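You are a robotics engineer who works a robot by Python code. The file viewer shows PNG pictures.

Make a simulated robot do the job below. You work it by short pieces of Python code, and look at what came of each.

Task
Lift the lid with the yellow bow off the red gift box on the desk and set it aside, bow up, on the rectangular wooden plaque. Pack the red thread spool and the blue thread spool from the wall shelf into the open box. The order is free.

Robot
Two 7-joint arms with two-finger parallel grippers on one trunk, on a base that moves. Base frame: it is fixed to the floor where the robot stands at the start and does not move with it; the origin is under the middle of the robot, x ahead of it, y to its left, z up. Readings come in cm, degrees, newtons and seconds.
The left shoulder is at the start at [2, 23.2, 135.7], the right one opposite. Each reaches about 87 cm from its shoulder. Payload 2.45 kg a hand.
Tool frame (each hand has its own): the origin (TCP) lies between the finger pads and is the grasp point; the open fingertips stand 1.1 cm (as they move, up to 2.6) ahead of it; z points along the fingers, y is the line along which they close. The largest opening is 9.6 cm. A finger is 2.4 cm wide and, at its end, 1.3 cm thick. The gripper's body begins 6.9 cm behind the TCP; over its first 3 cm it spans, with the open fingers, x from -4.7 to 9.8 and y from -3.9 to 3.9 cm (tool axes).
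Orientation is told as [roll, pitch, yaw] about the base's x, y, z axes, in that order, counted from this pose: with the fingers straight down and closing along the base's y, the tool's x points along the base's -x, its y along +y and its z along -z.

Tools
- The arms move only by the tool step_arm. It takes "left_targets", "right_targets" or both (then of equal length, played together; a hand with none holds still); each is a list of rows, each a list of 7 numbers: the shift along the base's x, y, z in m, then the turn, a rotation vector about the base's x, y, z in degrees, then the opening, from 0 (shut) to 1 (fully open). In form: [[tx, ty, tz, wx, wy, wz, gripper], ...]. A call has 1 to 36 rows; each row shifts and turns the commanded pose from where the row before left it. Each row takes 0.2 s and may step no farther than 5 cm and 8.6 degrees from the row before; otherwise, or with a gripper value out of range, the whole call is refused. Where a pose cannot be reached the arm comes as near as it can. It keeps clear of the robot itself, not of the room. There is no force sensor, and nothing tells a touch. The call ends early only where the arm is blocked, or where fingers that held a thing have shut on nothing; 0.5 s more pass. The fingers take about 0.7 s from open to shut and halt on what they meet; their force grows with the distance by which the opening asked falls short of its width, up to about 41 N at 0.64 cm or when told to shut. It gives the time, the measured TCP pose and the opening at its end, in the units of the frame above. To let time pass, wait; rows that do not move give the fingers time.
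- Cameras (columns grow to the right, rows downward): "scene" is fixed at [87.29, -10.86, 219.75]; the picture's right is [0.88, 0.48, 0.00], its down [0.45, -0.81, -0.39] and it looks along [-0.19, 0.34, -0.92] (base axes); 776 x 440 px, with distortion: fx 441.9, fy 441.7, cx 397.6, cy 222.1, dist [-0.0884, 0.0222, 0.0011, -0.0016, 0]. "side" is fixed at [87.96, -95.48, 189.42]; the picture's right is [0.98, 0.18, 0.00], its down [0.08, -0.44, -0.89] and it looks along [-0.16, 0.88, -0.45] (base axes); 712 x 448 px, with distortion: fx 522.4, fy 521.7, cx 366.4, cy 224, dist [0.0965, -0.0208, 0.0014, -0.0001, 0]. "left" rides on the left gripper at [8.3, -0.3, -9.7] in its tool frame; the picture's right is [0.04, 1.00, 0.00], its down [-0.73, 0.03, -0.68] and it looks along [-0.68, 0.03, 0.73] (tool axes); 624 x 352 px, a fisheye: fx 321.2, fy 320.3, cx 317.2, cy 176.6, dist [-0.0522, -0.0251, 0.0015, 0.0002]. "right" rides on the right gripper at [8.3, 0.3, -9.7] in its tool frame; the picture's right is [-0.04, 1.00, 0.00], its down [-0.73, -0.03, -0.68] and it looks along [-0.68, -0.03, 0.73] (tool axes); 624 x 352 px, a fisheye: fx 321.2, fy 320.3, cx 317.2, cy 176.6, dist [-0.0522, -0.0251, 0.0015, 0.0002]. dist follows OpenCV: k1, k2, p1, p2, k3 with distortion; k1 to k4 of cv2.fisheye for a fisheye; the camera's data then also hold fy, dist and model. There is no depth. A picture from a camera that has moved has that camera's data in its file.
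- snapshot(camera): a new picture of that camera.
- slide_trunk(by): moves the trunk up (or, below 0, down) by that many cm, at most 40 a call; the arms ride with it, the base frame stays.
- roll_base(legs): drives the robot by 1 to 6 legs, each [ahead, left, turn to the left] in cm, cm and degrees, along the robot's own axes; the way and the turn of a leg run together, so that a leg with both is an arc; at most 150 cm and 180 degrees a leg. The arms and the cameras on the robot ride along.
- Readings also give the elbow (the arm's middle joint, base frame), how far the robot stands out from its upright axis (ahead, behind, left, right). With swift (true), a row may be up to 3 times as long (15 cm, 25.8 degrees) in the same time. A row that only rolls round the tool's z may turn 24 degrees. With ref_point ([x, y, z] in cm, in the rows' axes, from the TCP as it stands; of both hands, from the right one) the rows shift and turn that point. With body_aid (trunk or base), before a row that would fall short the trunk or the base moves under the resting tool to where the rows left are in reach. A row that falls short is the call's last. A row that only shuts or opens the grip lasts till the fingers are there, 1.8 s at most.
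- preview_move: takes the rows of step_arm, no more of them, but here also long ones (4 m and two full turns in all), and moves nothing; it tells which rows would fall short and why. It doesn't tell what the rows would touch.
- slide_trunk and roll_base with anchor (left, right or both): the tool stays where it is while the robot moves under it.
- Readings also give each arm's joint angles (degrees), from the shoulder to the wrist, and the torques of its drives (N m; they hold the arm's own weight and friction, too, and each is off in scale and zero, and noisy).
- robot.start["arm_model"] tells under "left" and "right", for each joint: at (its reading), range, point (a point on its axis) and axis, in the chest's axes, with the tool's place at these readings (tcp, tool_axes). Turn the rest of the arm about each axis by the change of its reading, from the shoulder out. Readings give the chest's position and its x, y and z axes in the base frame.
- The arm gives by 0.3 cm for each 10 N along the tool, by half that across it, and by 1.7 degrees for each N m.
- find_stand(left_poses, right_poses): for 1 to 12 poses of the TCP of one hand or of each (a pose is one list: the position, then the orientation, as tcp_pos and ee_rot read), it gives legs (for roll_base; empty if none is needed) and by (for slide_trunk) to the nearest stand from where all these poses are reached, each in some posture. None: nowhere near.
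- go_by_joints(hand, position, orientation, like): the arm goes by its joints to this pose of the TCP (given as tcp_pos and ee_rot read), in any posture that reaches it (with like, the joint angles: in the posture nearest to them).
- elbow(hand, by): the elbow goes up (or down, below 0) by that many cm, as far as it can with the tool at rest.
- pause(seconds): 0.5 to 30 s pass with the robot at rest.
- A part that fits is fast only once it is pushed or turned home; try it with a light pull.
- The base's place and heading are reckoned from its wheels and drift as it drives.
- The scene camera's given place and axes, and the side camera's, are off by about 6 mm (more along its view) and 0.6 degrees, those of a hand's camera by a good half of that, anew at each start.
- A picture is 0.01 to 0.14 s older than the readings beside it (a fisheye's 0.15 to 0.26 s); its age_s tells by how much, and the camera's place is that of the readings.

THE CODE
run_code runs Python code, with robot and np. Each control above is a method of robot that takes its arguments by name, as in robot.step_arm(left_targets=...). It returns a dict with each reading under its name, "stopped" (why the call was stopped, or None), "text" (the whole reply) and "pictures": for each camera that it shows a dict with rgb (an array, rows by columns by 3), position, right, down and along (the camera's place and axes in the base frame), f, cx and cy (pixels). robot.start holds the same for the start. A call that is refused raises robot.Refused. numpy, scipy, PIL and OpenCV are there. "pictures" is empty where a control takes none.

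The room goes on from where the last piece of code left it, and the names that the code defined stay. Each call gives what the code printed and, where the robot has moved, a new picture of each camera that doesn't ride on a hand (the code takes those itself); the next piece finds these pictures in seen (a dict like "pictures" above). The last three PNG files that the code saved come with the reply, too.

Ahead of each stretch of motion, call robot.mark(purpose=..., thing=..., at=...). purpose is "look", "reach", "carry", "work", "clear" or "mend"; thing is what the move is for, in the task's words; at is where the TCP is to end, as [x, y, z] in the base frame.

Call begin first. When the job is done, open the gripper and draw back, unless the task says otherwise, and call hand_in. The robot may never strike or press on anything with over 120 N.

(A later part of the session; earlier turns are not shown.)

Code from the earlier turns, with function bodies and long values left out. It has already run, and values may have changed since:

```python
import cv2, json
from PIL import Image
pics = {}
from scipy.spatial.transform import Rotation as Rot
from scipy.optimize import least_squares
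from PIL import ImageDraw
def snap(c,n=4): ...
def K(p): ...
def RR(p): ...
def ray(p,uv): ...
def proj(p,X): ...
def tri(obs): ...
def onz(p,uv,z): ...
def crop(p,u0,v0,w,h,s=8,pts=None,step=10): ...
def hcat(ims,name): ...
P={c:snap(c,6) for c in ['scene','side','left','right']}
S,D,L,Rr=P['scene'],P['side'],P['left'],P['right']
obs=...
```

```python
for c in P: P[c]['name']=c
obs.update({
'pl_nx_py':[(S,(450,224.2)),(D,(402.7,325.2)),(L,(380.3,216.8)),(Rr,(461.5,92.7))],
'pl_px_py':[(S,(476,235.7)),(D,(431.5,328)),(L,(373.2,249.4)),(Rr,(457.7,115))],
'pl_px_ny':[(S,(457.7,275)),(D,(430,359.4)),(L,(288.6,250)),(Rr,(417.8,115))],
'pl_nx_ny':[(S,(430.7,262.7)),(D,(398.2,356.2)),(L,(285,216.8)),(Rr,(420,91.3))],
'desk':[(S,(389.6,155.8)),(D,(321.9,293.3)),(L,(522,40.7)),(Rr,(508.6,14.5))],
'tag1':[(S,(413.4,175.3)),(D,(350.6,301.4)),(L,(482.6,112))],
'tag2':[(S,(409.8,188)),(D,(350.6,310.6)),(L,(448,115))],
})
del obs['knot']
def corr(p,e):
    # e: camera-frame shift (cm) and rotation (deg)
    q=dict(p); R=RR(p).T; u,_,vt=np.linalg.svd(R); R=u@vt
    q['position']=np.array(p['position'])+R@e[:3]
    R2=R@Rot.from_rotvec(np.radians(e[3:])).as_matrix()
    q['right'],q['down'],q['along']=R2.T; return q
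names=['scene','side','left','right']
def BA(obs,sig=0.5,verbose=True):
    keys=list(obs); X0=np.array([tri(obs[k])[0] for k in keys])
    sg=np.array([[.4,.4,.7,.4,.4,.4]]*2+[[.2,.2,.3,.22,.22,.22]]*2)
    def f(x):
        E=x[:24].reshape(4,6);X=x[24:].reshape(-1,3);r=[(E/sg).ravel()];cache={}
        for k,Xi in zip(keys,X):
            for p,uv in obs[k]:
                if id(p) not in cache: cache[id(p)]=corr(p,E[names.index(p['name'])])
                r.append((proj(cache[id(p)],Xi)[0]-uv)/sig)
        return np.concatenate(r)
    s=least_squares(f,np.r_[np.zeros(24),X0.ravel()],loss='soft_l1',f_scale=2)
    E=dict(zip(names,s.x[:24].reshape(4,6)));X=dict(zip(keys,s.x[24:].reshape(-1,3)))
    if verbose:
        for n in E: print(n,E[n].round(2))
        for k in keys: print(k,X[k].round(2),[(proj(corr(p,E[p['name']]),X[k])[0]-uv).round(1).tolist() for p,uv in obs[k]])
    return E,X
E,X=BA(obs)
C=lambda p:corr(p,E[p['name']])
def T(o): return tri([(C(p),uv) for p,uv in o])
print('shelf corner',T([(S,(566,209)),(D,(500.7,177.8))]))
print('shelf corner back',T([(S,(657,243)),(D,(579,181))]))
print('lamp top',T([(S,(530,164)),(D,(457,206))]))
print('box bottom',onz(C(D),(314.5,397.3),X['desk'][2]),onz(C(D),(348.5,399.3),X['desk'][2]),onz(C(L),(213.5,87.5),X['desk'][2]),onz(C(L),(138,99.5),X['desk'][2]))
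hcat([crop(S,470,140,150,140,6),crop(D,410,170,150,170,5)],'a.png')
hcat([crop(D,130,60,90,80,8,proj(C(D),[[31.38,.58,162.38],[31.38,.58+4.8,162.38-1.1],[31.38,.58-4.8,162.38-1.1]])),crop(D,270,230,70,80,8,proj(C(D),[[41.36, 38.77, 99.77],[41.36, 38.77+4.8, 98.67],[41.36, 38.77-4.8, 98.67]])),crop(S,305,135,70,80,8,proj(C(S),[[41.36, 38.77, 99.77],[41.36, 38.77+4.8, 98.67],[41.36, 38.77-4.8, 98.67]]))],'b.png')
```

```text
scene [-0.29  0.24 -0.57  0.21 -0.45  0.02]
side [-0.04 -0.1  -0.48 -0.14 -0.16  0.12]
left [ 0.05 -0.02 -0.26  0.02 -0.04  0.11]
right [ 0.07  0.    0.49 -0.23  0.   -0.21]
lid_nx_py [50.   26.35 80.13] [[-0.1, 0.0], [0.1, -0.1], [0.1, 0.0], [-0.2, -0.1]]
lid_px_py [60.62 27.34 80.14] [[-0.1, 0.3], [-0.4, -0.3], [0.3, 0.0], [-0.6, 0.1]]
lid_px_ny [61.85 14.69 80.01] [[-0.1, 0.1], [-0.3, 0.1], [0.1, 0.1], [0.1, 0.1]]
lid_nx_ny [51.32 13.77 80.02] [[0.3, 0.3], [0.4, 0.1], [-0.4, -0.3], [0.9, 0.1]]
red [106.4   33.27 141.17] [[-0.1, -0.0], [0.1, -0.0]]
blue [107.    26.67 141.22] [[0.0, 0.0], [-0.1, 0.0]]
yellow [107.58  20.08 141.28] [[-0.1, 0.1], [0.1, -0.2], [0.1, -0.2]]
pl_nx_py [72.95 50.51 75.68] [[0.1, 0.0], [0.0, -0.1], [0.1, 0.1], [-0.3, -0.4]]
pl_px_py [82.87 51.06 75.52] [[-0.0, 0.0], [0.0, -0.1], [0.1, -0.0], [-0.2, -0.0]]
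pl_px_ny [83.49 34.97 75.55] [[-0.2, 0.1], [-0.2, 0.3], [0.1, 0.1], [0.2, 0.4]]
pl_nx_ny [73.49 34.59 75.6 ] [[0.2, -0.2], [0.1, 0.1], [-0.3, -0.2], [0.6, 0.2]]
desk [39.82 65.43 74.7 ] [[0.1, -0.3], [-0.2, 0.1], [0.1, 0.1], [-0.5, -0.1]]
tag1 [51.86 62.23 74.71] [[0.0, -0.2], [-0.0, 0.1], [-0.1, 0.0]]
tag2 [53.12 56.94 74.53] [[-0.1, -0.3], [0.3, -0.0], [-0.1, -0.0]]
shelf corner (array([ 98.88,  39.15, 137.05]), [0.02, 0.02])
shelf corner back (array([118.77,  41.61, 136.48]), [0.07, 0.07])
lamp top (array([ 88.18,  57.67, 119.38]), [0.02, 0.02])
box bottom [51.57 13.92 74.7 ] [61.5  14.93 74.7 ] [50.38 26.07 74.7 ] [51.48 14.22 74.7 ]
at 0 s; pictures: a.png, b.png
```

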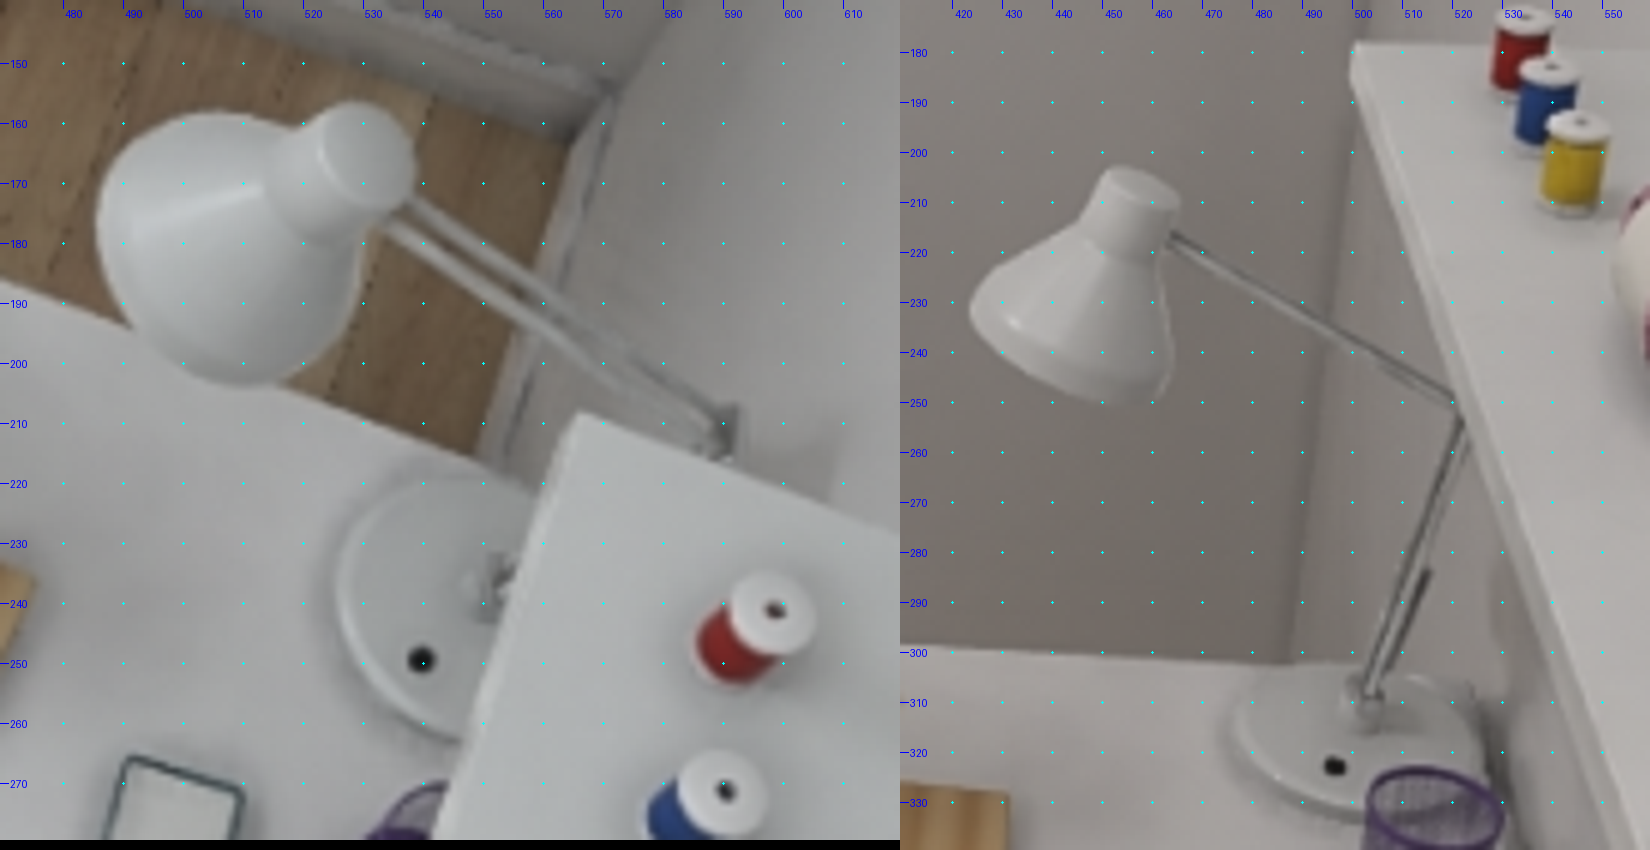

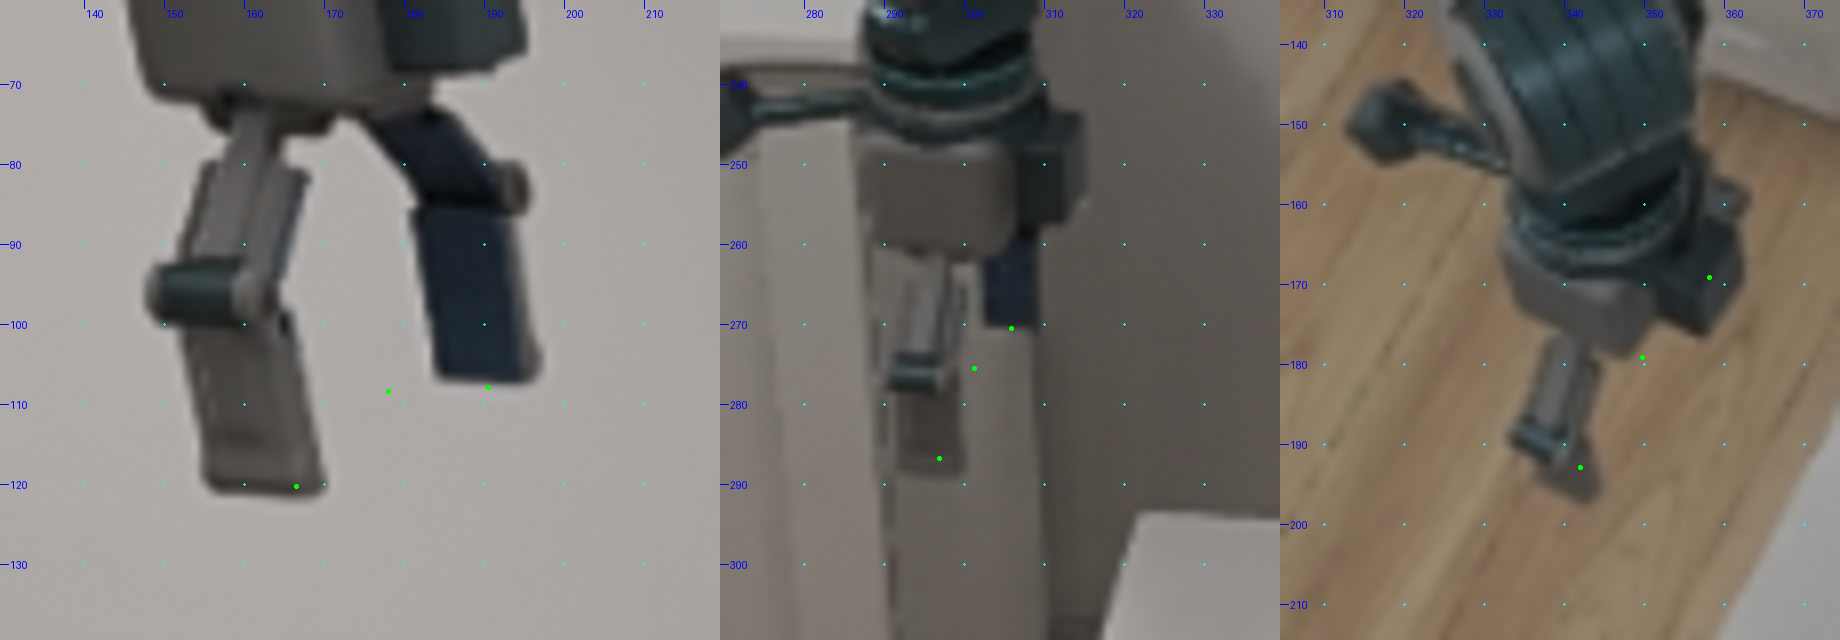

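```python
cS,cD,cL,cR=C(S),C(D),C(L),C(Rr)
print('bow ends',T([(S,(368.7,255)),(Rr,(403,47)),(D,(334,355))]),T([(S,(360.3,281.5)),(Rr,(373.2,52)),(D,(333.8,377.3)),(L,(140,162.5))]))
print('bow corners',T([(S,(357.6,280.7)),(D,(330.4,377.5)),(L,(136,157))]),T([(S,(363.2,282.5)),(D,(337.2,377.5)),(L,(143.5,168))]))
print('desk edge',[onz(cS,uv,74.7) for uv in [(389.6,155.8),(322,287),(283,365),(246,438)]])
print('wheels',[onz(cS,uv,7) for uv in [(315,286),(273,353)]])
print('lamp top',T([(S,(530.5,165.5)),(D,(458,207))]),'shade',T([(S,(507.5,181)),(D,(443.5,236))]))
for uv in [(486,178),(492,195),(500,201),(510,204),(522,199)]: print(onz(cS,uv,109))
print('drawer unit', onz(cR,(175,28),0), onz(cR,(176,40),70), onz(cL,(58,58),0), onz(cL,(64,74),70))
for x in (46,50,55,60):
    o,d=ray(cR,(175,35)); o2,d2=ray(cL,(62,66)); print(x,(o+d*(x-o[0])/d[0]).round(1),(o2+d2*(x-o2[0])/d2[0]).round(1))
# column
for uv in [(93,440),(155,432),(88,410),(147,392)]:
    o,d=ray(cD,uv); t=-(o[:2]@d[:2])/(d[:2]@d[:2]); print('col',(o+t*d).round(1))
poses=[[56,20.5,83,0,0,-77],[78.2,42.8,81,0,0,-77],[105.6,33.2,141,0,-35,5],[106.2,26.6,141,0,-35,5],[104,33,146,0,-35,5],[56,23,79,0,-35,5]]
print(robot.find_stand(left_poses=poses))
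hcat([crop(L,0,0,312,140,4)],'a.png');hcat([crop(Rr,40,0,400,110,4)],'b.png');hcat([crop(S,170,210,180,170,5)],'c.png')
```

```text
bow ends (array([54.9 , 25.06, 81.47]), [0.06, 0.13, 0.1]) (array([57.1 , 16.03, 81.36]), [0.1, 0.06, 0.12, 0.21])
bow corners (array([56.19, 15.74, 81.4 ]), [0.05, 0.13, 0.15]) (array([58.11, 16.18, 81.31]), [0.1, 0.14, 0.23])
desk edge [array([39.84, 65.29, 74.7 ]), array([45.22,  9.3 , 74.7 ]), array([ 48.14, -18.41,  74.7 ]), array([ 50.43, -42.02,  74.7 ])]
wheels [array([22.33, 17.66,  7.  ]), array([ 22.68, -19.48,   7.  ])]
lamp top (array([ 88.5 ,  57.46, 119.15]), [0.01, 0.01]) shade (array([ 84.69,  56.36, 108.9 ]), [0.02, 0.02])
[ 78.88  54.17 109.  ]
[ 82.63  50.   109.  ]
[ 85.39  49.38 109.  ]
[ 88.23  49.89 109.  ]
[ 90.61  53.   109.  ]
drawer unit [ 61.67 -83.57   0.  ] [ 50.75 -49.67  70.  ] [ 61.79 -84.14   0.  ] [46.79 -5.21 70.  ]
46 [ 46.  -44.2  81. ] [46.  -8.4 67.1]
50 [ 50.  -52.2  65. ] [ 50.  -22.6  54.2]
55 [ 55.  -62.2  44.9] [ 55.  -40.3  38.1]
60 [ 60.  -72.1  24.8] [ 60. -58.  22.]
col [-5.7 -5.9 69.7]
col [ 5.2  4.3 63.1]
col [-5.1 -5.2 80.2]
col [ 5.4  4.5 78.6]
{'stopped': None, 'text': 'legs: [[37.5, -7.5, 0.0], [0.0, 0.0, -30.0]]\nby: 0.0', 'legs': [[37.5, -7.5, 0.0], [0.0, 0.0, -30.0]], 'by': 0.0, 'pictures': {}}
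at 0 s; pictures: scene, side, a.png, b.png, c.png
```

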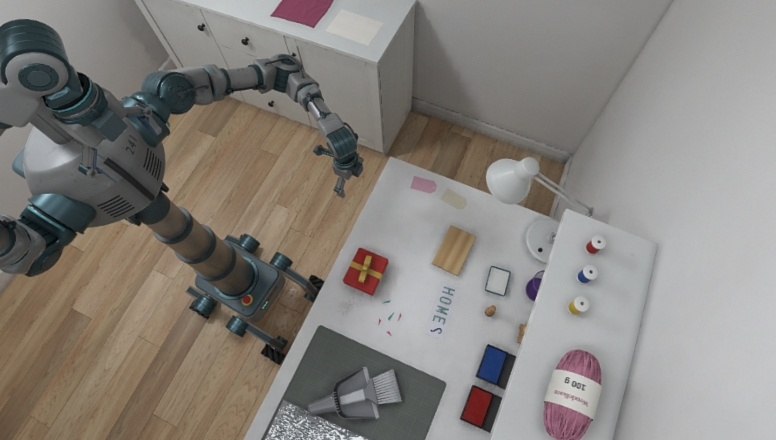

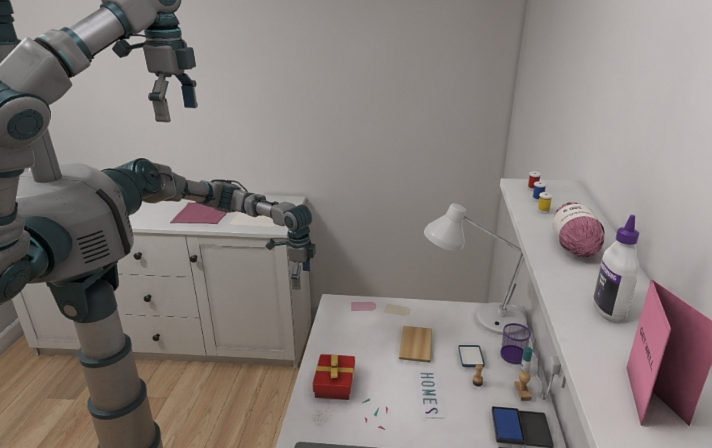

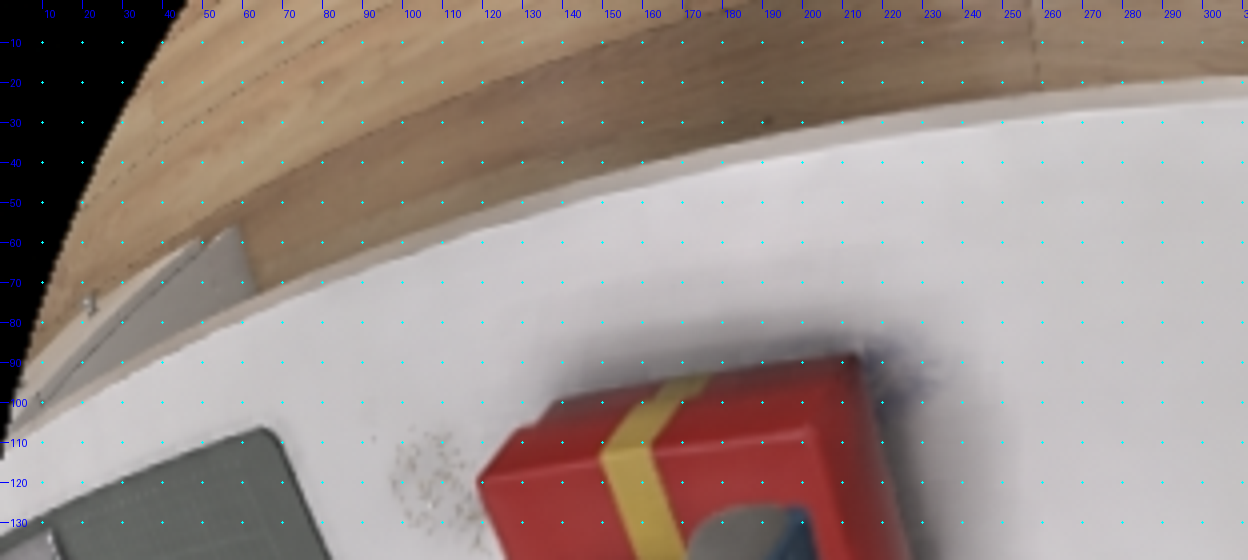

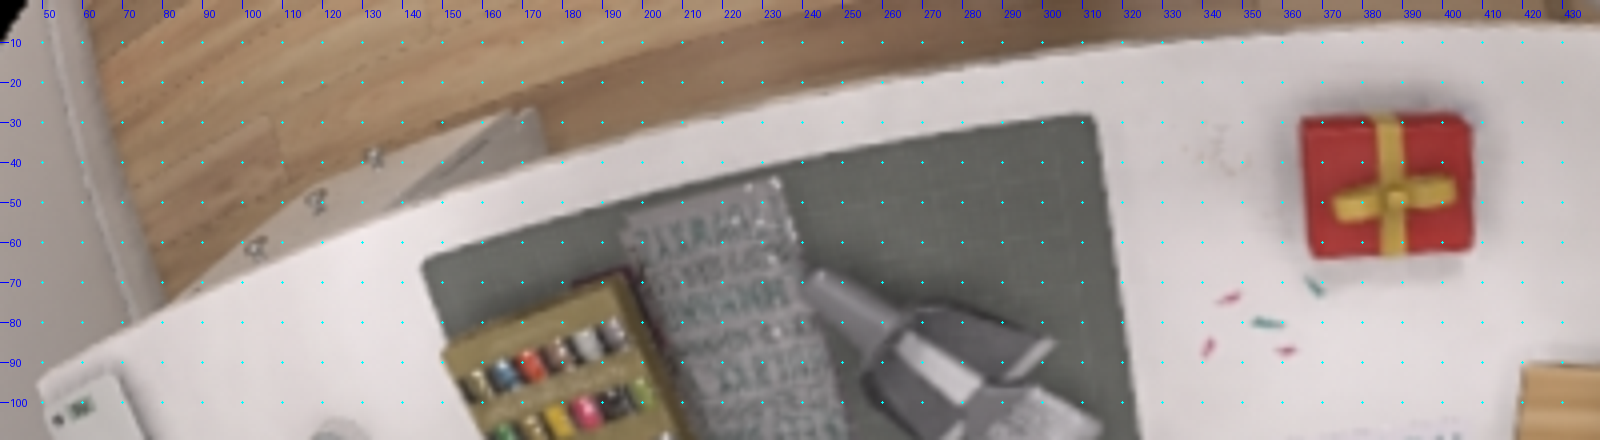

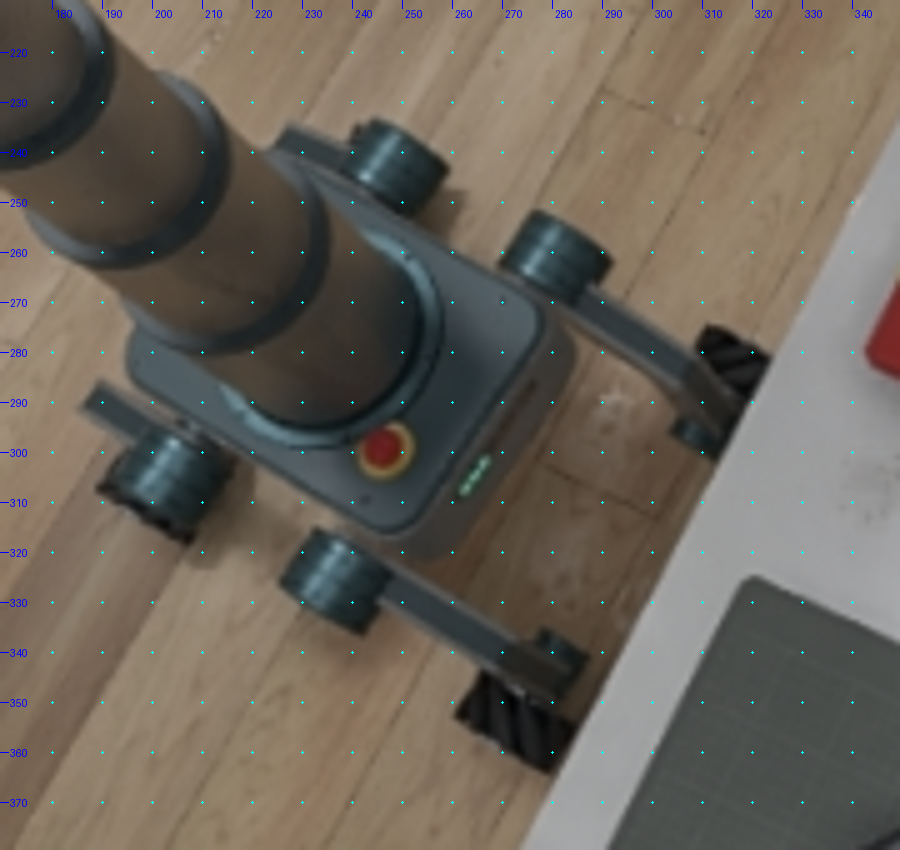

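```python
AM=robot.start['arm_model']['left']
PT=np.array(AM['point']);AX=np.array(AM['axis']);AX/=np.linalg.norm(AX,axis=1)[:,None];Q0=np.array(AM['at']);RG=np.array(AM['range'])
R0=np.diag([-1.,1,-1])
def Rof(rpy): return Rot.from_euler('xyz',rpy,degrees=True).as_matrix()@R0
def fk(q):
    R=np.eye(3);t=np.zeros(3);pts=[]
    Rs=Rot.from_rotvec(AX*np.radians(np.array(q)-Q0)[:,None]).as_matrix()
    for i in range(7):
        pts.append(R@PT[i]+t)
        t=t+R@(PT[i]-Rs[i]@PT[i]);R=R@Rs[i]
    return R@np.array(AM['tcp'])+t,R@np.array(AM['tool_axes']).T,np.array(pts)
def ik(pose,base,q0,dz=0):
    Rb=Rot.from_euler('z',base[2],degrees=True).as_matrix();cb=np.array([base[0],base[1],135.68+dz])+Rb@[.5,.4,0]
    p=Rb.T@(np.array(pose[:3])-cb);Rt=Rb.T@Rof(pose[3:])
    mid=RG.mean(1);half=(RG[:,1]-RG[:,0])/2
    def f(q):
        x,R,_=fk(q);return np.r_[x-p,Rot.from_matrix(R@Rt.T).as_rotvec()*30,(q-q0)*0.001,0.15*((q-mid)/half)**7]
    s=least_squares(f,np.clip(q0,RG[:,0]+2.1,RG[:,1]-2.1),bounds=(RG[:,0]+2,RG[:,1]-2))
    x,R,pts=fk(s.x);return s.x,np.linalg.norm(f(s.x)[:6]),pts@Rb.T+cb
for base in [(28,0,-25),(30,0,-30),(30,5,-30),(27,5,-35),(30,0,-15)]:
    print(base);q=Q0.copy()
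    for ps in [[56,20.5,95,0,0,-76],[56,20.5,83,0,0,-76],[78.2,42.8,88,0,0,-80],[78.2,42.8,81,0,0,-80],[70,30,110,0,-20,-40],[85,33,145,0,-40,5],[104,33,146,0,-40,5],[105.6,33.2,141,0,-40,5],[80,30,135,0,-40,5],[56,23,95,0,-40,5],[56,23,79,0,-40,5]]:
        q,e,pts=ik(ps,base,q);print('  ',ps,q.round(0),round(e,2),'elb',pts[3].round(0),'d',np.linalg.norm(pts[5]-pts[1]).round(1))
```

```text
(28, 0, -25)
   [56, 20.5, 95, 0, 0, -76] [-31.  64. -14. 142.  41. -83.   0.] 1.32 elb [ 48.  50. 121.] d 27.4
   [56, 20.5, 83, 0, 0, -76] [-27.  54. -27. 125.  28. -73.  -6.] 0.0 elb [ 45.  48. 116.] d 36.1
   [78.2, 42.8, 88, 0, 0, -80] [-25.  66.   3.  87.  68. -67. -60.] 0.0 elb [ 50.  50. 122.] d 52.2
   [78.2, 42.8, 81, 0, 0, -80] [-14.  58.  -6.  75.  62. -64. -66.] 0.0 elb [ 51.  47. 117.] d 56.2
   [70, 30, 110, 0, -20, -40] [-41.  46.  51. 138.  69. -94.  -4.] 0.0 elb [ 39.  49. 118.] d 29.4
   [85, 33, 145, 0, -40, 5] [ -12.   93.   56.  112.   77. -105.   45.] 0.0 elb [ 56.  50. 140.] d 42.2
   [104, 33, 146, 0, -40, 5] [-35. 118.  51.  67.  88. -75.  29.] 0.0 elb [ 63.  42. 150.] d 58.4
   [105.6, 33.2, 141, 0, -40, 5] [-35. 118.  43.  69.  90. -67.  31.] 0.0 elb [ 63.  42. 149.] d 57.8
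   [80, 30, 135, 0, -40, 5] [ 38. 126. -25. 133.  87. -61.  63.] 0.0 elb [ 43.  50. 153.] d 32.0
   [56, 23, 95, 0, -40, 5] [-35.  66. -48. 142. -35. -84. 111.] 1.93 elb [ 46.  51. 122.] d 27.3
   [56, 23, 79, 0, -40, 5] [-27.  52. -53. 114. -39. -69. 116.] 0.0 elb [ 43.  47. 114.] d 41.2
(30, 0, -30)
   [56, 20.5, 95, 0, 0, -76] [-47.  50.   1. 142.  35. -85.  -9.] 3.31 elb [ 45.  49. 119.] d 27.4
   [56, 20.5, 83, 0, 0, -76] [-41.  49. -17. 128.  23. -71.  -5.] 0.0 elb [ 45.  48. 117.] d 34.6
   [78.2, 42.8, 88, 0, 0, -80] [-39.  52.  26.  93.  59. -75. -64.] 0.0 elb [ 48.  48. 119.] d 50.1
   [78.2, 42.8, 81, 0, 0, -80] [-29.  47.  17.  81.  55. -69. -69.] 0.0 elb [ 49.  46. 115.] d 54.2
   [70, 30, 110, 0, -20, -40] [-46.  35.  61. 142.  70. -97.  -9.] 0.36 elb [ 39.  47. 116.] d 27.4
   [85, 33, 145, 0, -40, 5] [ -61.   85.  113.  117.   77. -113.   44.] 0.02 elb [ 60.  49. 137.] d 39.8
   [104, 33, 146, 0, -40, 5] [-41. 105.  74.  77.  72. -90.  30.] 0.0 elb [ 67.  43. 144.] d 55.4
   [105.6, 33.2, 141, 0, -40, 5] [-35. 103.  59.  79.  75. -81.  32.] 0.0 elb [ 66.  44. 143.] d 54.7
   [80, 30, 135, 0, -40, 5] [ -48.   72.   92.  138.   76. -108.   55.] 0.0 elb [ 55.  51. 131.] d 29.3
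   [56, 23, 95, 0, -40, 5] [-50.  61. -40. 142. -44. -84. 113.] 1.94 elb [ 47.  51. 122.] d 27.3
   [56, 23, 79, 0, -40, 5] [-35.  49. -49. 114. -44. -71. 120.] 0.0 elb [ 45.  46. 115.] d 41.1
(30, 5, -30)
   [56, 20.5, 95, 0, 0, -76] [-29.  47. -15. 142.  31. -96.  -2.] 3.09 elb [ 48.  50. 113.] d 27.4
   [56, 20.5, 83, 0, 0, -76] [-30.  45. -26. 127.  20. -79.  -3.] 0.0 elb [ 46.  49. 113.] d 34.7
   [78.2, 42.8, 88, 0, 0, -80] [-36.  54.  20.  98.  57. -75. -55.] 0.0 elb [ 50.  53. 118.] d 47.9
   [78.2, 42.8, 81, 0, 0, -80] [-27.  49.  10.  87.  53. -69. -60.] 0.0 elb [ 50.  50. 115.] d 52.2
   [70, 30, 110, 0, -20, -40] [-43.  42.  52. 142.  69. -95.   1.] 2.48 elb [ 43.  53. 117.] d 27.4
   [85, 33, 145, 0, -40, 5] [  11.   91.   38.  120.   79. -113.   53.] 0.01 elb [ 62.  53. 139.] d 38.5
   [104, 33, 146, 0, -40, 5] [-20. 114.  39.  80.  85. -79.  39.] 0.0 elb [ 65.  47. 150.] d 54.5
   [105.6, 33.2, 141, 0, -40, 5] [-22. 112.  36.  82.  83. -73.  41.] 0.0 elb [ 66.  47. 148.] d 53.8
   [80, 30, 135, 0, -40, 5] [ 44. 126. -25. 141.  87. -70.  72.] 0.0 elb [ 48.  55. 151.] d 28.1
   [56, 23, 95, 0, -40, 5] [-32.  54. -54. 142. -42. -94. 107.] 1.98 elb [ 48.  52. 116.] d 27.3
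   [56, 23, 79, 0, -40, 5] [-27.  45. -56. 114. -41. -77. 116.] 0.0 elb [ 46.  49. 112.] d 41.1
(27, 5, -35)
   [56, 20.5, 95, 0, 0, -76] [-36.  53.  -8. 142.  36. -89.   2.] 2.52 elb [ 50.  51. 117.] d 27.4
   [56, 20.5, 83, 0, 0, -76] [-33.  48. -21. 127.  24. -75.   1.] 0.0 elb [ 48.  49. 115.] d 35.2
   [78.2, 42.8, 88, 0, 0, -80] [-39.  51.  27.  94.  58. -76. -59.] 0.0 elb [ 49.  51. 118.] d 49.4
   [78.2, 42.8, 81, 0, 0, -80] [-29.  46.  18.  83.  53. -70. -64.] 0.0 elb [ 50.  49. 114.] d 53.6
   [70, 30, 110, 0, -20, -40] [-45.  37.  58. 142.  68. -96.  -1.] 1.02 elb [ 41.  51. 116.] d 27.4
   [85, 33, 145, 0, -40, 5] [ -64.   85.  114.  117.   75. -113.   49.] 0.72 elb [ 61.  51. 137.] d 39.6
   [104, 33, 146, 0, -40, 5] [-41. 105.  74.  76.  70. -91.  33.] 0.0 elb [ 68.  45. 144.] d 55.9
   [105.6, 33.2, 141, 0, -40, 5] [-35. 103.  58.  78.  72. -82.  35.] 0.0 elb [ 67.  46. 144.] d 55.2
   [80, 30, 135, 0, -40, 5] [ -48.   75.   90.  138.   74. -110.   61.] 0.0 elb [ 58.  53. 132.] d 29.5
   [56, 23, 95, 0, -40, 5] [-46.  49. -36. 142. -41. -87. 103.] 2.08 elb [ 44.  52. 118.] d 27.3
   [56, 23, 79, 0, -40, 5] [-35.  42. -43. 114. -41. -73. 114.] 0.0 elb [ 44.  48. 113.] d 41.1
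(30, 0, -15)
   [56, 20.5, 95, 0, 0, -76] [  0.  66. -44. 142.  42. -86.   3.] 0.29 elb [ 48.  51. 120.] d 27.4
   [56, 20.5, 83, 0, 0, -76] [ -3.  57. -52. 123.  30. -73.  -3.] 0.0 elb [ 46.  48. 115.] d 36.9
   [78.2, 42.8, 88, 0, 0, -80] [  9.  69. -33.  85.  69. -66. -58.] 0.0 elb [ 51.  51. 122.] d 52.8
   [78.2, 42.8, 81, 0, 0, -80] [ 11.  60. -36.  73.  65. -61. -63.] 0.0 elb [ 51.  48. 118.] d 56.7
   [70, 30, 110, 0, -20, -40] [ 28. 107. -52. 137.  79. -44.  15.] 0.0 elb [ 45.  55. 144.] d 30.0
   [85, 33, 145, 0, -40, 5] [  9. 127.   8. 110. 103. -64.  46.] 0.0 elb [ 45.  48. 157.] d 43.1
   [104, 33, 146, 0, -40, 5] [-38. 134.  43.  63. 104. -64.  27.] 0.0 elb [ 61.  40. 154.] d 59.6
   [105.6, 33.2, 141, 0, -40, 5] [-44. 132.  44.  65. 101. -60.  30.] 0.0 elb [ 62.  41. 152.] d 59.1
   [80, 30, 135, 0, -40, 5] [-22.  94.  50. 131.  76. -90.  61.] 0.0 elb [ 50.  54. 140.] d 33.1
   [56, 23, 95, 0, -40, 5] [-41.  53. -32. 142. -32. -74.  88.] 1.77 elb [ 33.  51. 118.] d 27.3
   [56, 23, 79, 0, -40, 5] [-31.  44. -41. 114. -39. -59.  97.] 0.0 elb [ 33.  46. 112.] d 41.3
at 0 s; pictures: none, as the robot has not moved
```

```python
from scipy.spatial.transform import Slerp
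from scipy.interpolate import PchipInterpolator
st=robot.start
def cur(r): return np.array(r['left_tcp_pos'],float),np.array(r['left_ee_rot'],float)
def E2R(e): return Rot.from_euler('xyz',e,degrees=True)
def longrows(p,e,poses,g=1):
    rows=[];R=E2R(e)
    for ps in poses:
        R2=E2R(ps[3:6]);rows.append([*((np.array(ps[:3])-p)/100),*(R2*R.inv()).as_rotvec(degrees=True),g]);p=np.array(ps[:3]);R=R2
    return np.array(rows).tolist()
def rel(ps,base):
    Rb=Rot.from_euler('z',base[2],degrees=True);p=Rb.inv().apply(np.array(ps[:3])-[base[0],base[1],0]);return [*p,ps[3],ps[4],ps[5]-base[2]]
p,e=cur(st)
for base in [(30,0,0),(30,0,-10)]:
  for pit in (-40,):
    seq=[[56,20.5,91,0,0,-76],[56,20.5,83,0,0,-76],[56,20.5,91,0,0,-76]]+[rel(ps,base) for ps in [[78.2,42.8,86,0,0,-80],[78.2,42.8,81,0,0,-80],[77,41,87,0,0,-80],[75,30,110,0,-20,-40],[85,31,143,0,pit,5],[105.6,33.2,141,0,pit,5],[104,33,145,0,pit,5],[85,30,140,0,pit,5],[66,23,105,0,pit,-50],[56,20,88,0,pit,-84],[56,18,79,0,pit,-84]]]
    r=robot.preview_move(left_targets=longrows(p,e,seq));print(base,pit,r['text'])
print(r.keys())
for ps in [[105.6,33.2,141,0,-40,5],[104,33,145,0,-40,5],[78.2,42.8,81,0,0,-80]]:
    print(robot.find_stand(left_poses=[ps])['text'])
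```

```text
(30, 0, 0) -40 every row is in reach
(30, 0, -10) -40 every row is in reach
dict_keys(['stopped', 'text', 'every row is in reach', 'pictures'])
legs: [[30.0, 7.5, 0.0], [0.0, 0.0, -30.0]]
by: 0.0
legs: [[37.5, -7.5, 0.0], [0.0, 0.0, -30.0]]
by: 0.0
legs: [[30.0, 7.5, 0.0]]
by: -10.0
at 0 s; pictures: scene, side
```

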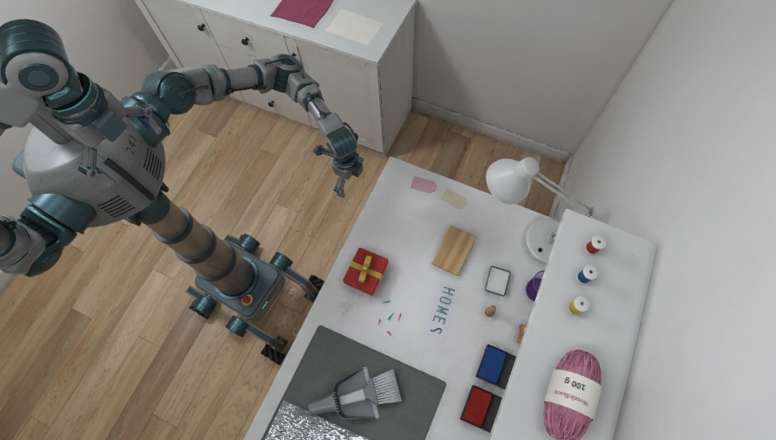

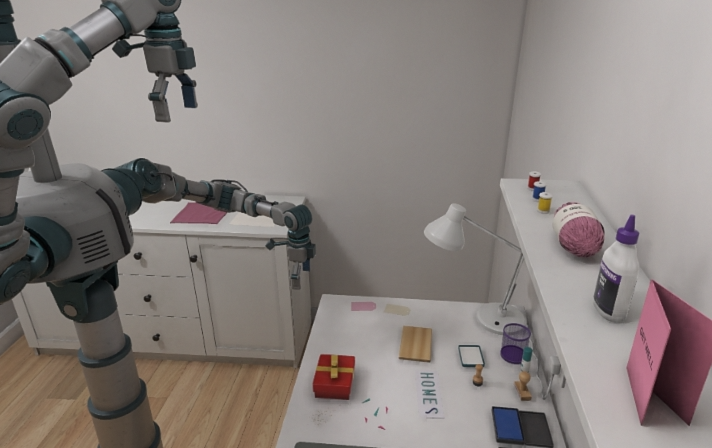

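```python
G={'st':robot.start,'g':1.0}
G['cmd']=np.r_[cur(robot.start)]
def plan(wps,v=4.0,w=7.5,nmin=3):
    # wps: [x,y,z,roll,pitch,yaw,g]; one smooth path with soft start and end
    W=np.array([[*G['cmd'],G['g']]]+[list(x) for x in wps],float)
    seg=[max(np.linalg.norm(b[:3]-a[:3])/v,np.degrees((E2R(b[3:6])*E2R(a[3:6]).inv()).magnitude())/w,0.2) for a,b in zip(W,W[1:])]
    s=np.r_[0,np.cumsum(seg)];F=PchipInterpolator(s,W,axis=0)
    u=np.linspace(0,s[-1],600);Y=F(u);Rs=E2R(Y[:,3:6])
    ds=np.maximum(np.linalg.norm(np.diff(Y[:,:3],axis=0),axis=1)/v,np.degrees((Rs[1:]*Rs[:-1].inv()).magnitude())/w)+1e-9
    a=np.r_[0,np.cumsum(ds)];n=nmin
    while True:
        k=np.arange(n);sp=np.minimum(1,np.minimum((k+1)/2.5,(n-k)/3.0))
        if sp.sum()>=a[-1]:break
        n+=1
    Z=F(np.interp(np.r_[0,np.cumsum(sp)]/sp.sum()*a[-1],a,u))
    rows=[[*((q[:3]-p[:3])/100),*(E2R(q[3:6])*E2R(p[3:6]).inv()).as_rotvec(degrees=True),float(np.clip(q[6],0,1))] for p,q in zip(Z,Z[1:])]
    return np.array(rows).tolist(),Z
def show(r): print({k:(np.round(r[k],2).tolist() if k!='stopped' else r[k]) for k in ['stopped','t','left_tcp_pos','left_ee_rot','left_gripper_width','left_joint angles','left_joint torques','left_elbow','chest position'] if k in r})
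def go(wps,extra=(),**kw):
    rows,Z=plan(wps,**kw);rows+=[list(x) for x in extra]
    pv=robot.preview_move(left_targets=rows)['text']
    if 'every row is in reach' not in pv: print('NOT RUN',pv);raise RuntimeError('preview')
    r=robot.step_arm(left_targets=rows);G['st']=r;G['g']=rows[-1][6]
    G['cmd']=Z[-1][:6] if r['stopped'] is None else np.r_[cur(r)]
    print(len(rows),'rows');show(r);return r
def grip(g):
    r=robot.step_arm(left_targets=[[0,0,0,0,0,0,g]]);G['st']=r;G['g']=g;show(r);return r
def sn(c,n=4):
    p=snap(c,n);p['name']=c;return p
robot.mark(purpose='reach',thing='the lid with the yellow bow',at=[56.0,20.55,83.0])
r=go([[52,25,94,0,0,-58,0.65],[56.0,20.55,88.5,0,0,-76.3,0.5]])
print(r['text'],r['pictures'].keys())
L1=sn('left')
lidc=[X[k] for k in X if k.startswith('lid')]
crop(L1,130,0,380,260,4,proj(C(L1),lidc+[[54.9,25.06,81.47],[57.1,16.03,81.36],[56,20.55,82]]),step=20).save('a.png')
```

```text
12 rows
{'stopped': None, 't': 3.0, 'left_tcp_pos': [55.88, 20.52, 88.55], 'left_ee_rot': [-0.1, 0.3, -76.4], 'left_gripper_width': 4.96, 'left_joint angles': [48.5, 23.0, -57.4, 62.2, 50.7, -83.1, -45.9], 'left_joint torques': [14.38, 2.9, 5.09, 4.3, -0.16, 0.13, 0.11], 'left_elbow': [27.55, 34.59, 115.18], 'chest position': [0.51, 0.15, 135.68]}
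t: 3.0
left_tcp_pos: [55.88, 20.52, 88.55]
left_ee_rot: [-0.1, 0.3, -76.4]
left_gripper_width: 4.96
left_joint angles: [48.5, 23.0, -57.4, 62.2, 50.7, -83.1, -45.9]
left_joint torques: [14.38, 2.9, 5.09, 4.3, -0.16, 0.13, 0.11]
left_elbow: [27.55, 34.59, 115.18]
right_tcp_pos: [31.37, 0.56, 162.35]
right_ee_rot: [-0.1, 0.1, -0.1]
right_gripper_width: 9.58
right_joint angles: [157.7, 4.3, -107.2, 59.8, -25.2, 115.1, -119.9]
right_joint torques: [10.59, 4.61, 2.39, -6.06, 0.03, 0.0, -0.02]
right_elbow: [15.93, -22.97, 167.3]
left joints allow a turn about the tool's z of: [130.0, -260.0]
trunk travel left (down, up): [-52.4, 4.3]
robot x, y, heading: [-0.12, -0.07, 0.1]
stands out: [61.1, 27.5, 42.5, 30.6]
chest position: [0.51, 0.15, 135.68]
chest axes: [[1.0, 0.0, -0.0046], [0.0, 1.0, -0.0011], [0.0046, 0.0011, 1.0]] dict_keys([])
at 3 s; pictures: scene, side, a.png
```

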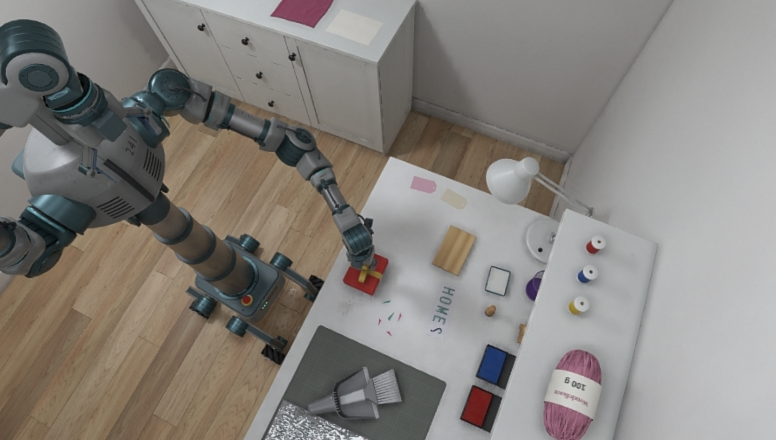

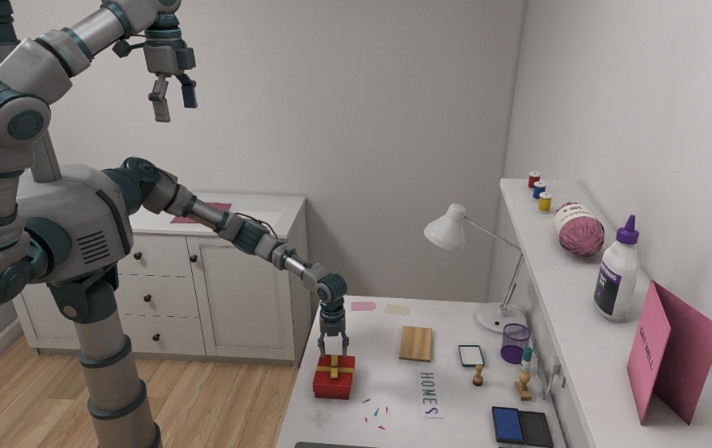

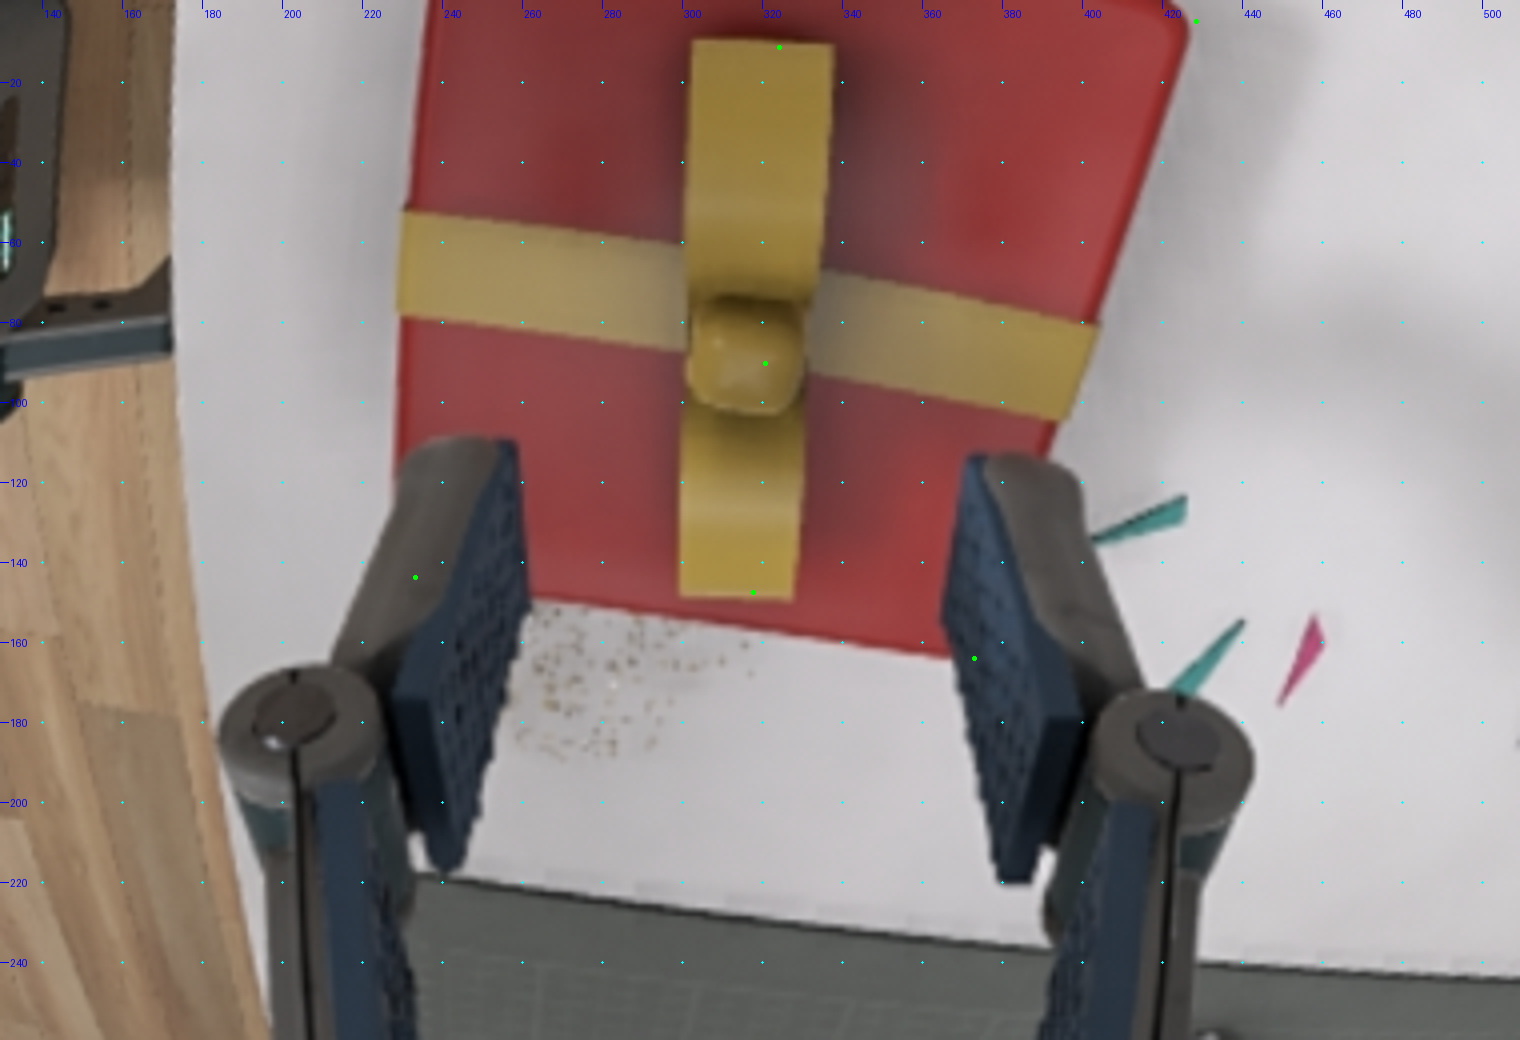

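```python
obs.update({
'rib1':[(L,(149.5,113.5)),(L1,(229.3,78)),(D,(315.7,370.3)),(S,(349.3,265))],
'rib2':[(L,(162.3,111.5)),(L1,(231,52)),(D,(316.7,365.5)),(S,(351.7,260.3))],
'bowc1':[(S,(357.6,280.7)),(D,(330.4,377.5)),(L,(136,157)),(L1,(299.3,148.5))],
'bowc2':[(S,(363.2,282.5)),(D,(337.2,377.5)),(L,(143.5,168)),(L1,(327.7,149.5))],
})
obs['lid_px_py']=obs['lid_px_py'][:4]+[(L1,(427.5,5))]
E,X=BA(obs)
c1=C(L1)
b=[onz(c1,uv,81.4) for uv in [(302.5,9.3),(337.8,10.5),(299.3,148.5),(327.7,149.5)]];print(b,np.mean(b,0),onz(c1,(316,91),82))
d=(b[0]+b[1]-b[2]-b[3]);print('bow dir',np.degrees(np.arctan2(d[1],d[0])))
def totool(r,Xw): p,e=cur(r);return (np.array(Xw)-p)@Rof(e)
for uv,y in [((258.5,109.5),-2.48),((262.5,150.5),-2.48),((371.3,113),2.48),((364.5,154.5),2.48)]:
    o,d=ray(c1,uv);o=totool(r,o);d=d@Rof(cur(r)[1]);print((o+d*(y-o[1])/d[1]).round(2),(o+d*(2.3-o[2])/d[2]).round(2))
D1=sn('side');p,e=cur(r)
crop(D1,300,320,70,85,10,proj(C(D1),[p+Rof(e)@np.array([x,y,2.3]) for x in(-1.2,1.2) for y in (-2.48,2.48)])).save('a.png')
```

```text
scene [-0.27  0.18 -0.39  0.29 -0.51  0.04]
side [-0.05 -0.24 -0.1  -0.1  -0.21  0.17]
left [ 0.16 -0.11 -0.47 -0.12 -0.04  0.2 ]
right [ 0.13 -0.01  0.39 -0.2   0.06 -0.16]
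lid_nx_py [49.8  26.5  80.36] [[-0.1, -0.0], [0.0, 0.0], [0.1, 0.1], [-0.1, -0.2]]
lid_px_py [60.56 27.47 80.36] [[0.3, 0.5], [0.0, -0.1], [0.6, 0.9], [-0.6, 0.5], [-0.5, -0.1]]
lid_px_ny [61.62 14.85 80.23] [[-0.1, 0.1], [-0.4, 0.2], [0.2, 0.2], [0.1, 0.0]]
lid_nx_ny [51.11 13.95 80.23] [[0.2, 0.2], [0.3, 0.2], [-0.4, -0.1], [1.0, -0.1]]
red [106.17  33.29 141.29] [[-0.1, -0.0], [0.1, -0.0]]
blue [106.76  26.72 141.34] [[0.0, 0.0], [-0.1, 0.0]]
yellow [107.34  20.15 141.38] [[-0.1, 0.1], [0.1, -0.1], [0.1, -0.1]]
pl_nx_py [72.71 50.56 75.99] [[0.1, 0.0], [-0.0, -0.1], [0.1, 0.1], [-0.3, -0.4]]
pl_px_py [82.61 51.09 75.85] [[-0.0, 0.0], [0.0, -0.1], [0.1, -0.0], [-0.3, 0.0]]
pl_px_ny [83.22 35.05 75.85] [[-0.2, 0.1], [-0.2, 0.3], [0.1, 0.1], [0.2, 0.4]]
pl_nx_ny [73.25 34.68 75.89] [[0.1, -0.2], [0.1, 0.2], [-0.3, -0.1], [0.6, 0.1]]
desk [39.68 65.4  75.06] [[0.1, -0.2], [-0.2, 0.2], [0.2, 0.1], [-0.7, -0.1]]
tag1 [51.67 62.23 75.05] [[-0.0, -0.1], [-0.0, 0.1], [-0.0, 0.0]]
tag2 [52.92 56.97 74.86] [[-0.2, -0.3], [0.3, 0.1], [-0.1, -0.0]]
rib1 [50.44 19.32 80.31] [[0.4, 0.0], [-0.0, 0.1], [-0.2, -0.1], [-0.2, 0.2]]
rib2 [50.28 21.17 80.32] [[0.1, 0.2], [-0.1, -0.1], [-0.1, 0.2], [-0.2, 0.1]]
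bowc1 [55.96 15.96 81.68] [[0.1, -0.2], [0.2, -0.5], [-0.4, -0.6], [0.2, 0.1]]
bowc2 [57.82 16.38 81.65] [[0.1, -0.3], [0.0, -0.6], [-1.2, -1.0], [0.5, -0.0]]
[array([53.84, 25.02, 81.4 ]), array([55.65, 25.46, 81.4 ]), array([55.99, 15.75, 81.4 ]), array([57.85, 16.18, 81.4 ])] [55.8325 20.6025 81.4   ] [55.82 20.57 82.  ]
bow dir 103.19747275610948
[ 1.74 -2.48  1.53] [ 1.27 -2.63  2.3 ]
[-0.57 -2.48  1.65] [-1.09 -2.6   2.3 ]
[1.1  2.48 2.56] [1.26 2.42 2.3 ]
[-1.4   2.48  2.6 ] [-1.16  2.41  2.3 ]
at 3 s; pictures: a.png
```

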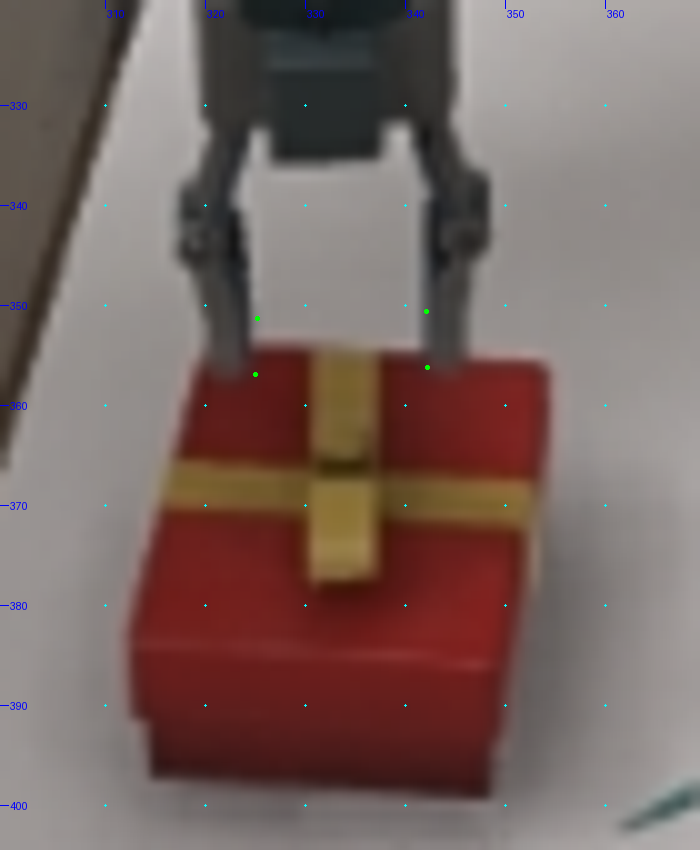

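```python
robot.mark(purpose='reach',thing='the lid with the yellow bow',at=[56.0,20.6,83.15])
r=go([[56.0,20.6,83.15,0,0,-76.6,0.5]],v=2.2)
r=grip(0.135)
L2=sn('left');D2=sn('side')
hcat([crop(L2,130,0,380,300,3,step=20),crop(D2,300,320,70,85,10)],'a.png')
```

```text
5 rows
{'stopped': None, 't': 5.2, 'left_tcp_pos': [55.83, 20.41, 83.51], 'left_ee_rot': [-0.2, 0.1, -76.8], 'left_gripper_width': 4.96, 'left_joint angles': [47.0, 18.6, -58.2, 51.5, 49.3, -75.9, -50.3], 'left_joint torques': [15.05, 1.92, 4.18, 3.41, 0.04, -0.03, 0.09], 'left_elbow': [27.53, 31.45, 114.09], 'chest position': [0.49, 0.16, 135.68]}
{'stopped': None, 't': 6.4, 'left_tcp_pos': [55.88, 20.4, 83.5], 'left_ee_rot': [-0.4, 0.0, -76.8], 'left_gripper_width': 1.79, 'left_joint angles': [47.1, 18.4, -58.1, 51.1, 49.4, -75.9, -50.6], 'left_joint torques': [14.8, 1.72, 4.41, 3.76, -0.05, 0.12, 0.03], 'left_elbow': [27.28, 31.38, 113.96], 'chest position': [0.5, 0.15, 135.68]}
at 6 s; pictures: scene, side, a.png
```

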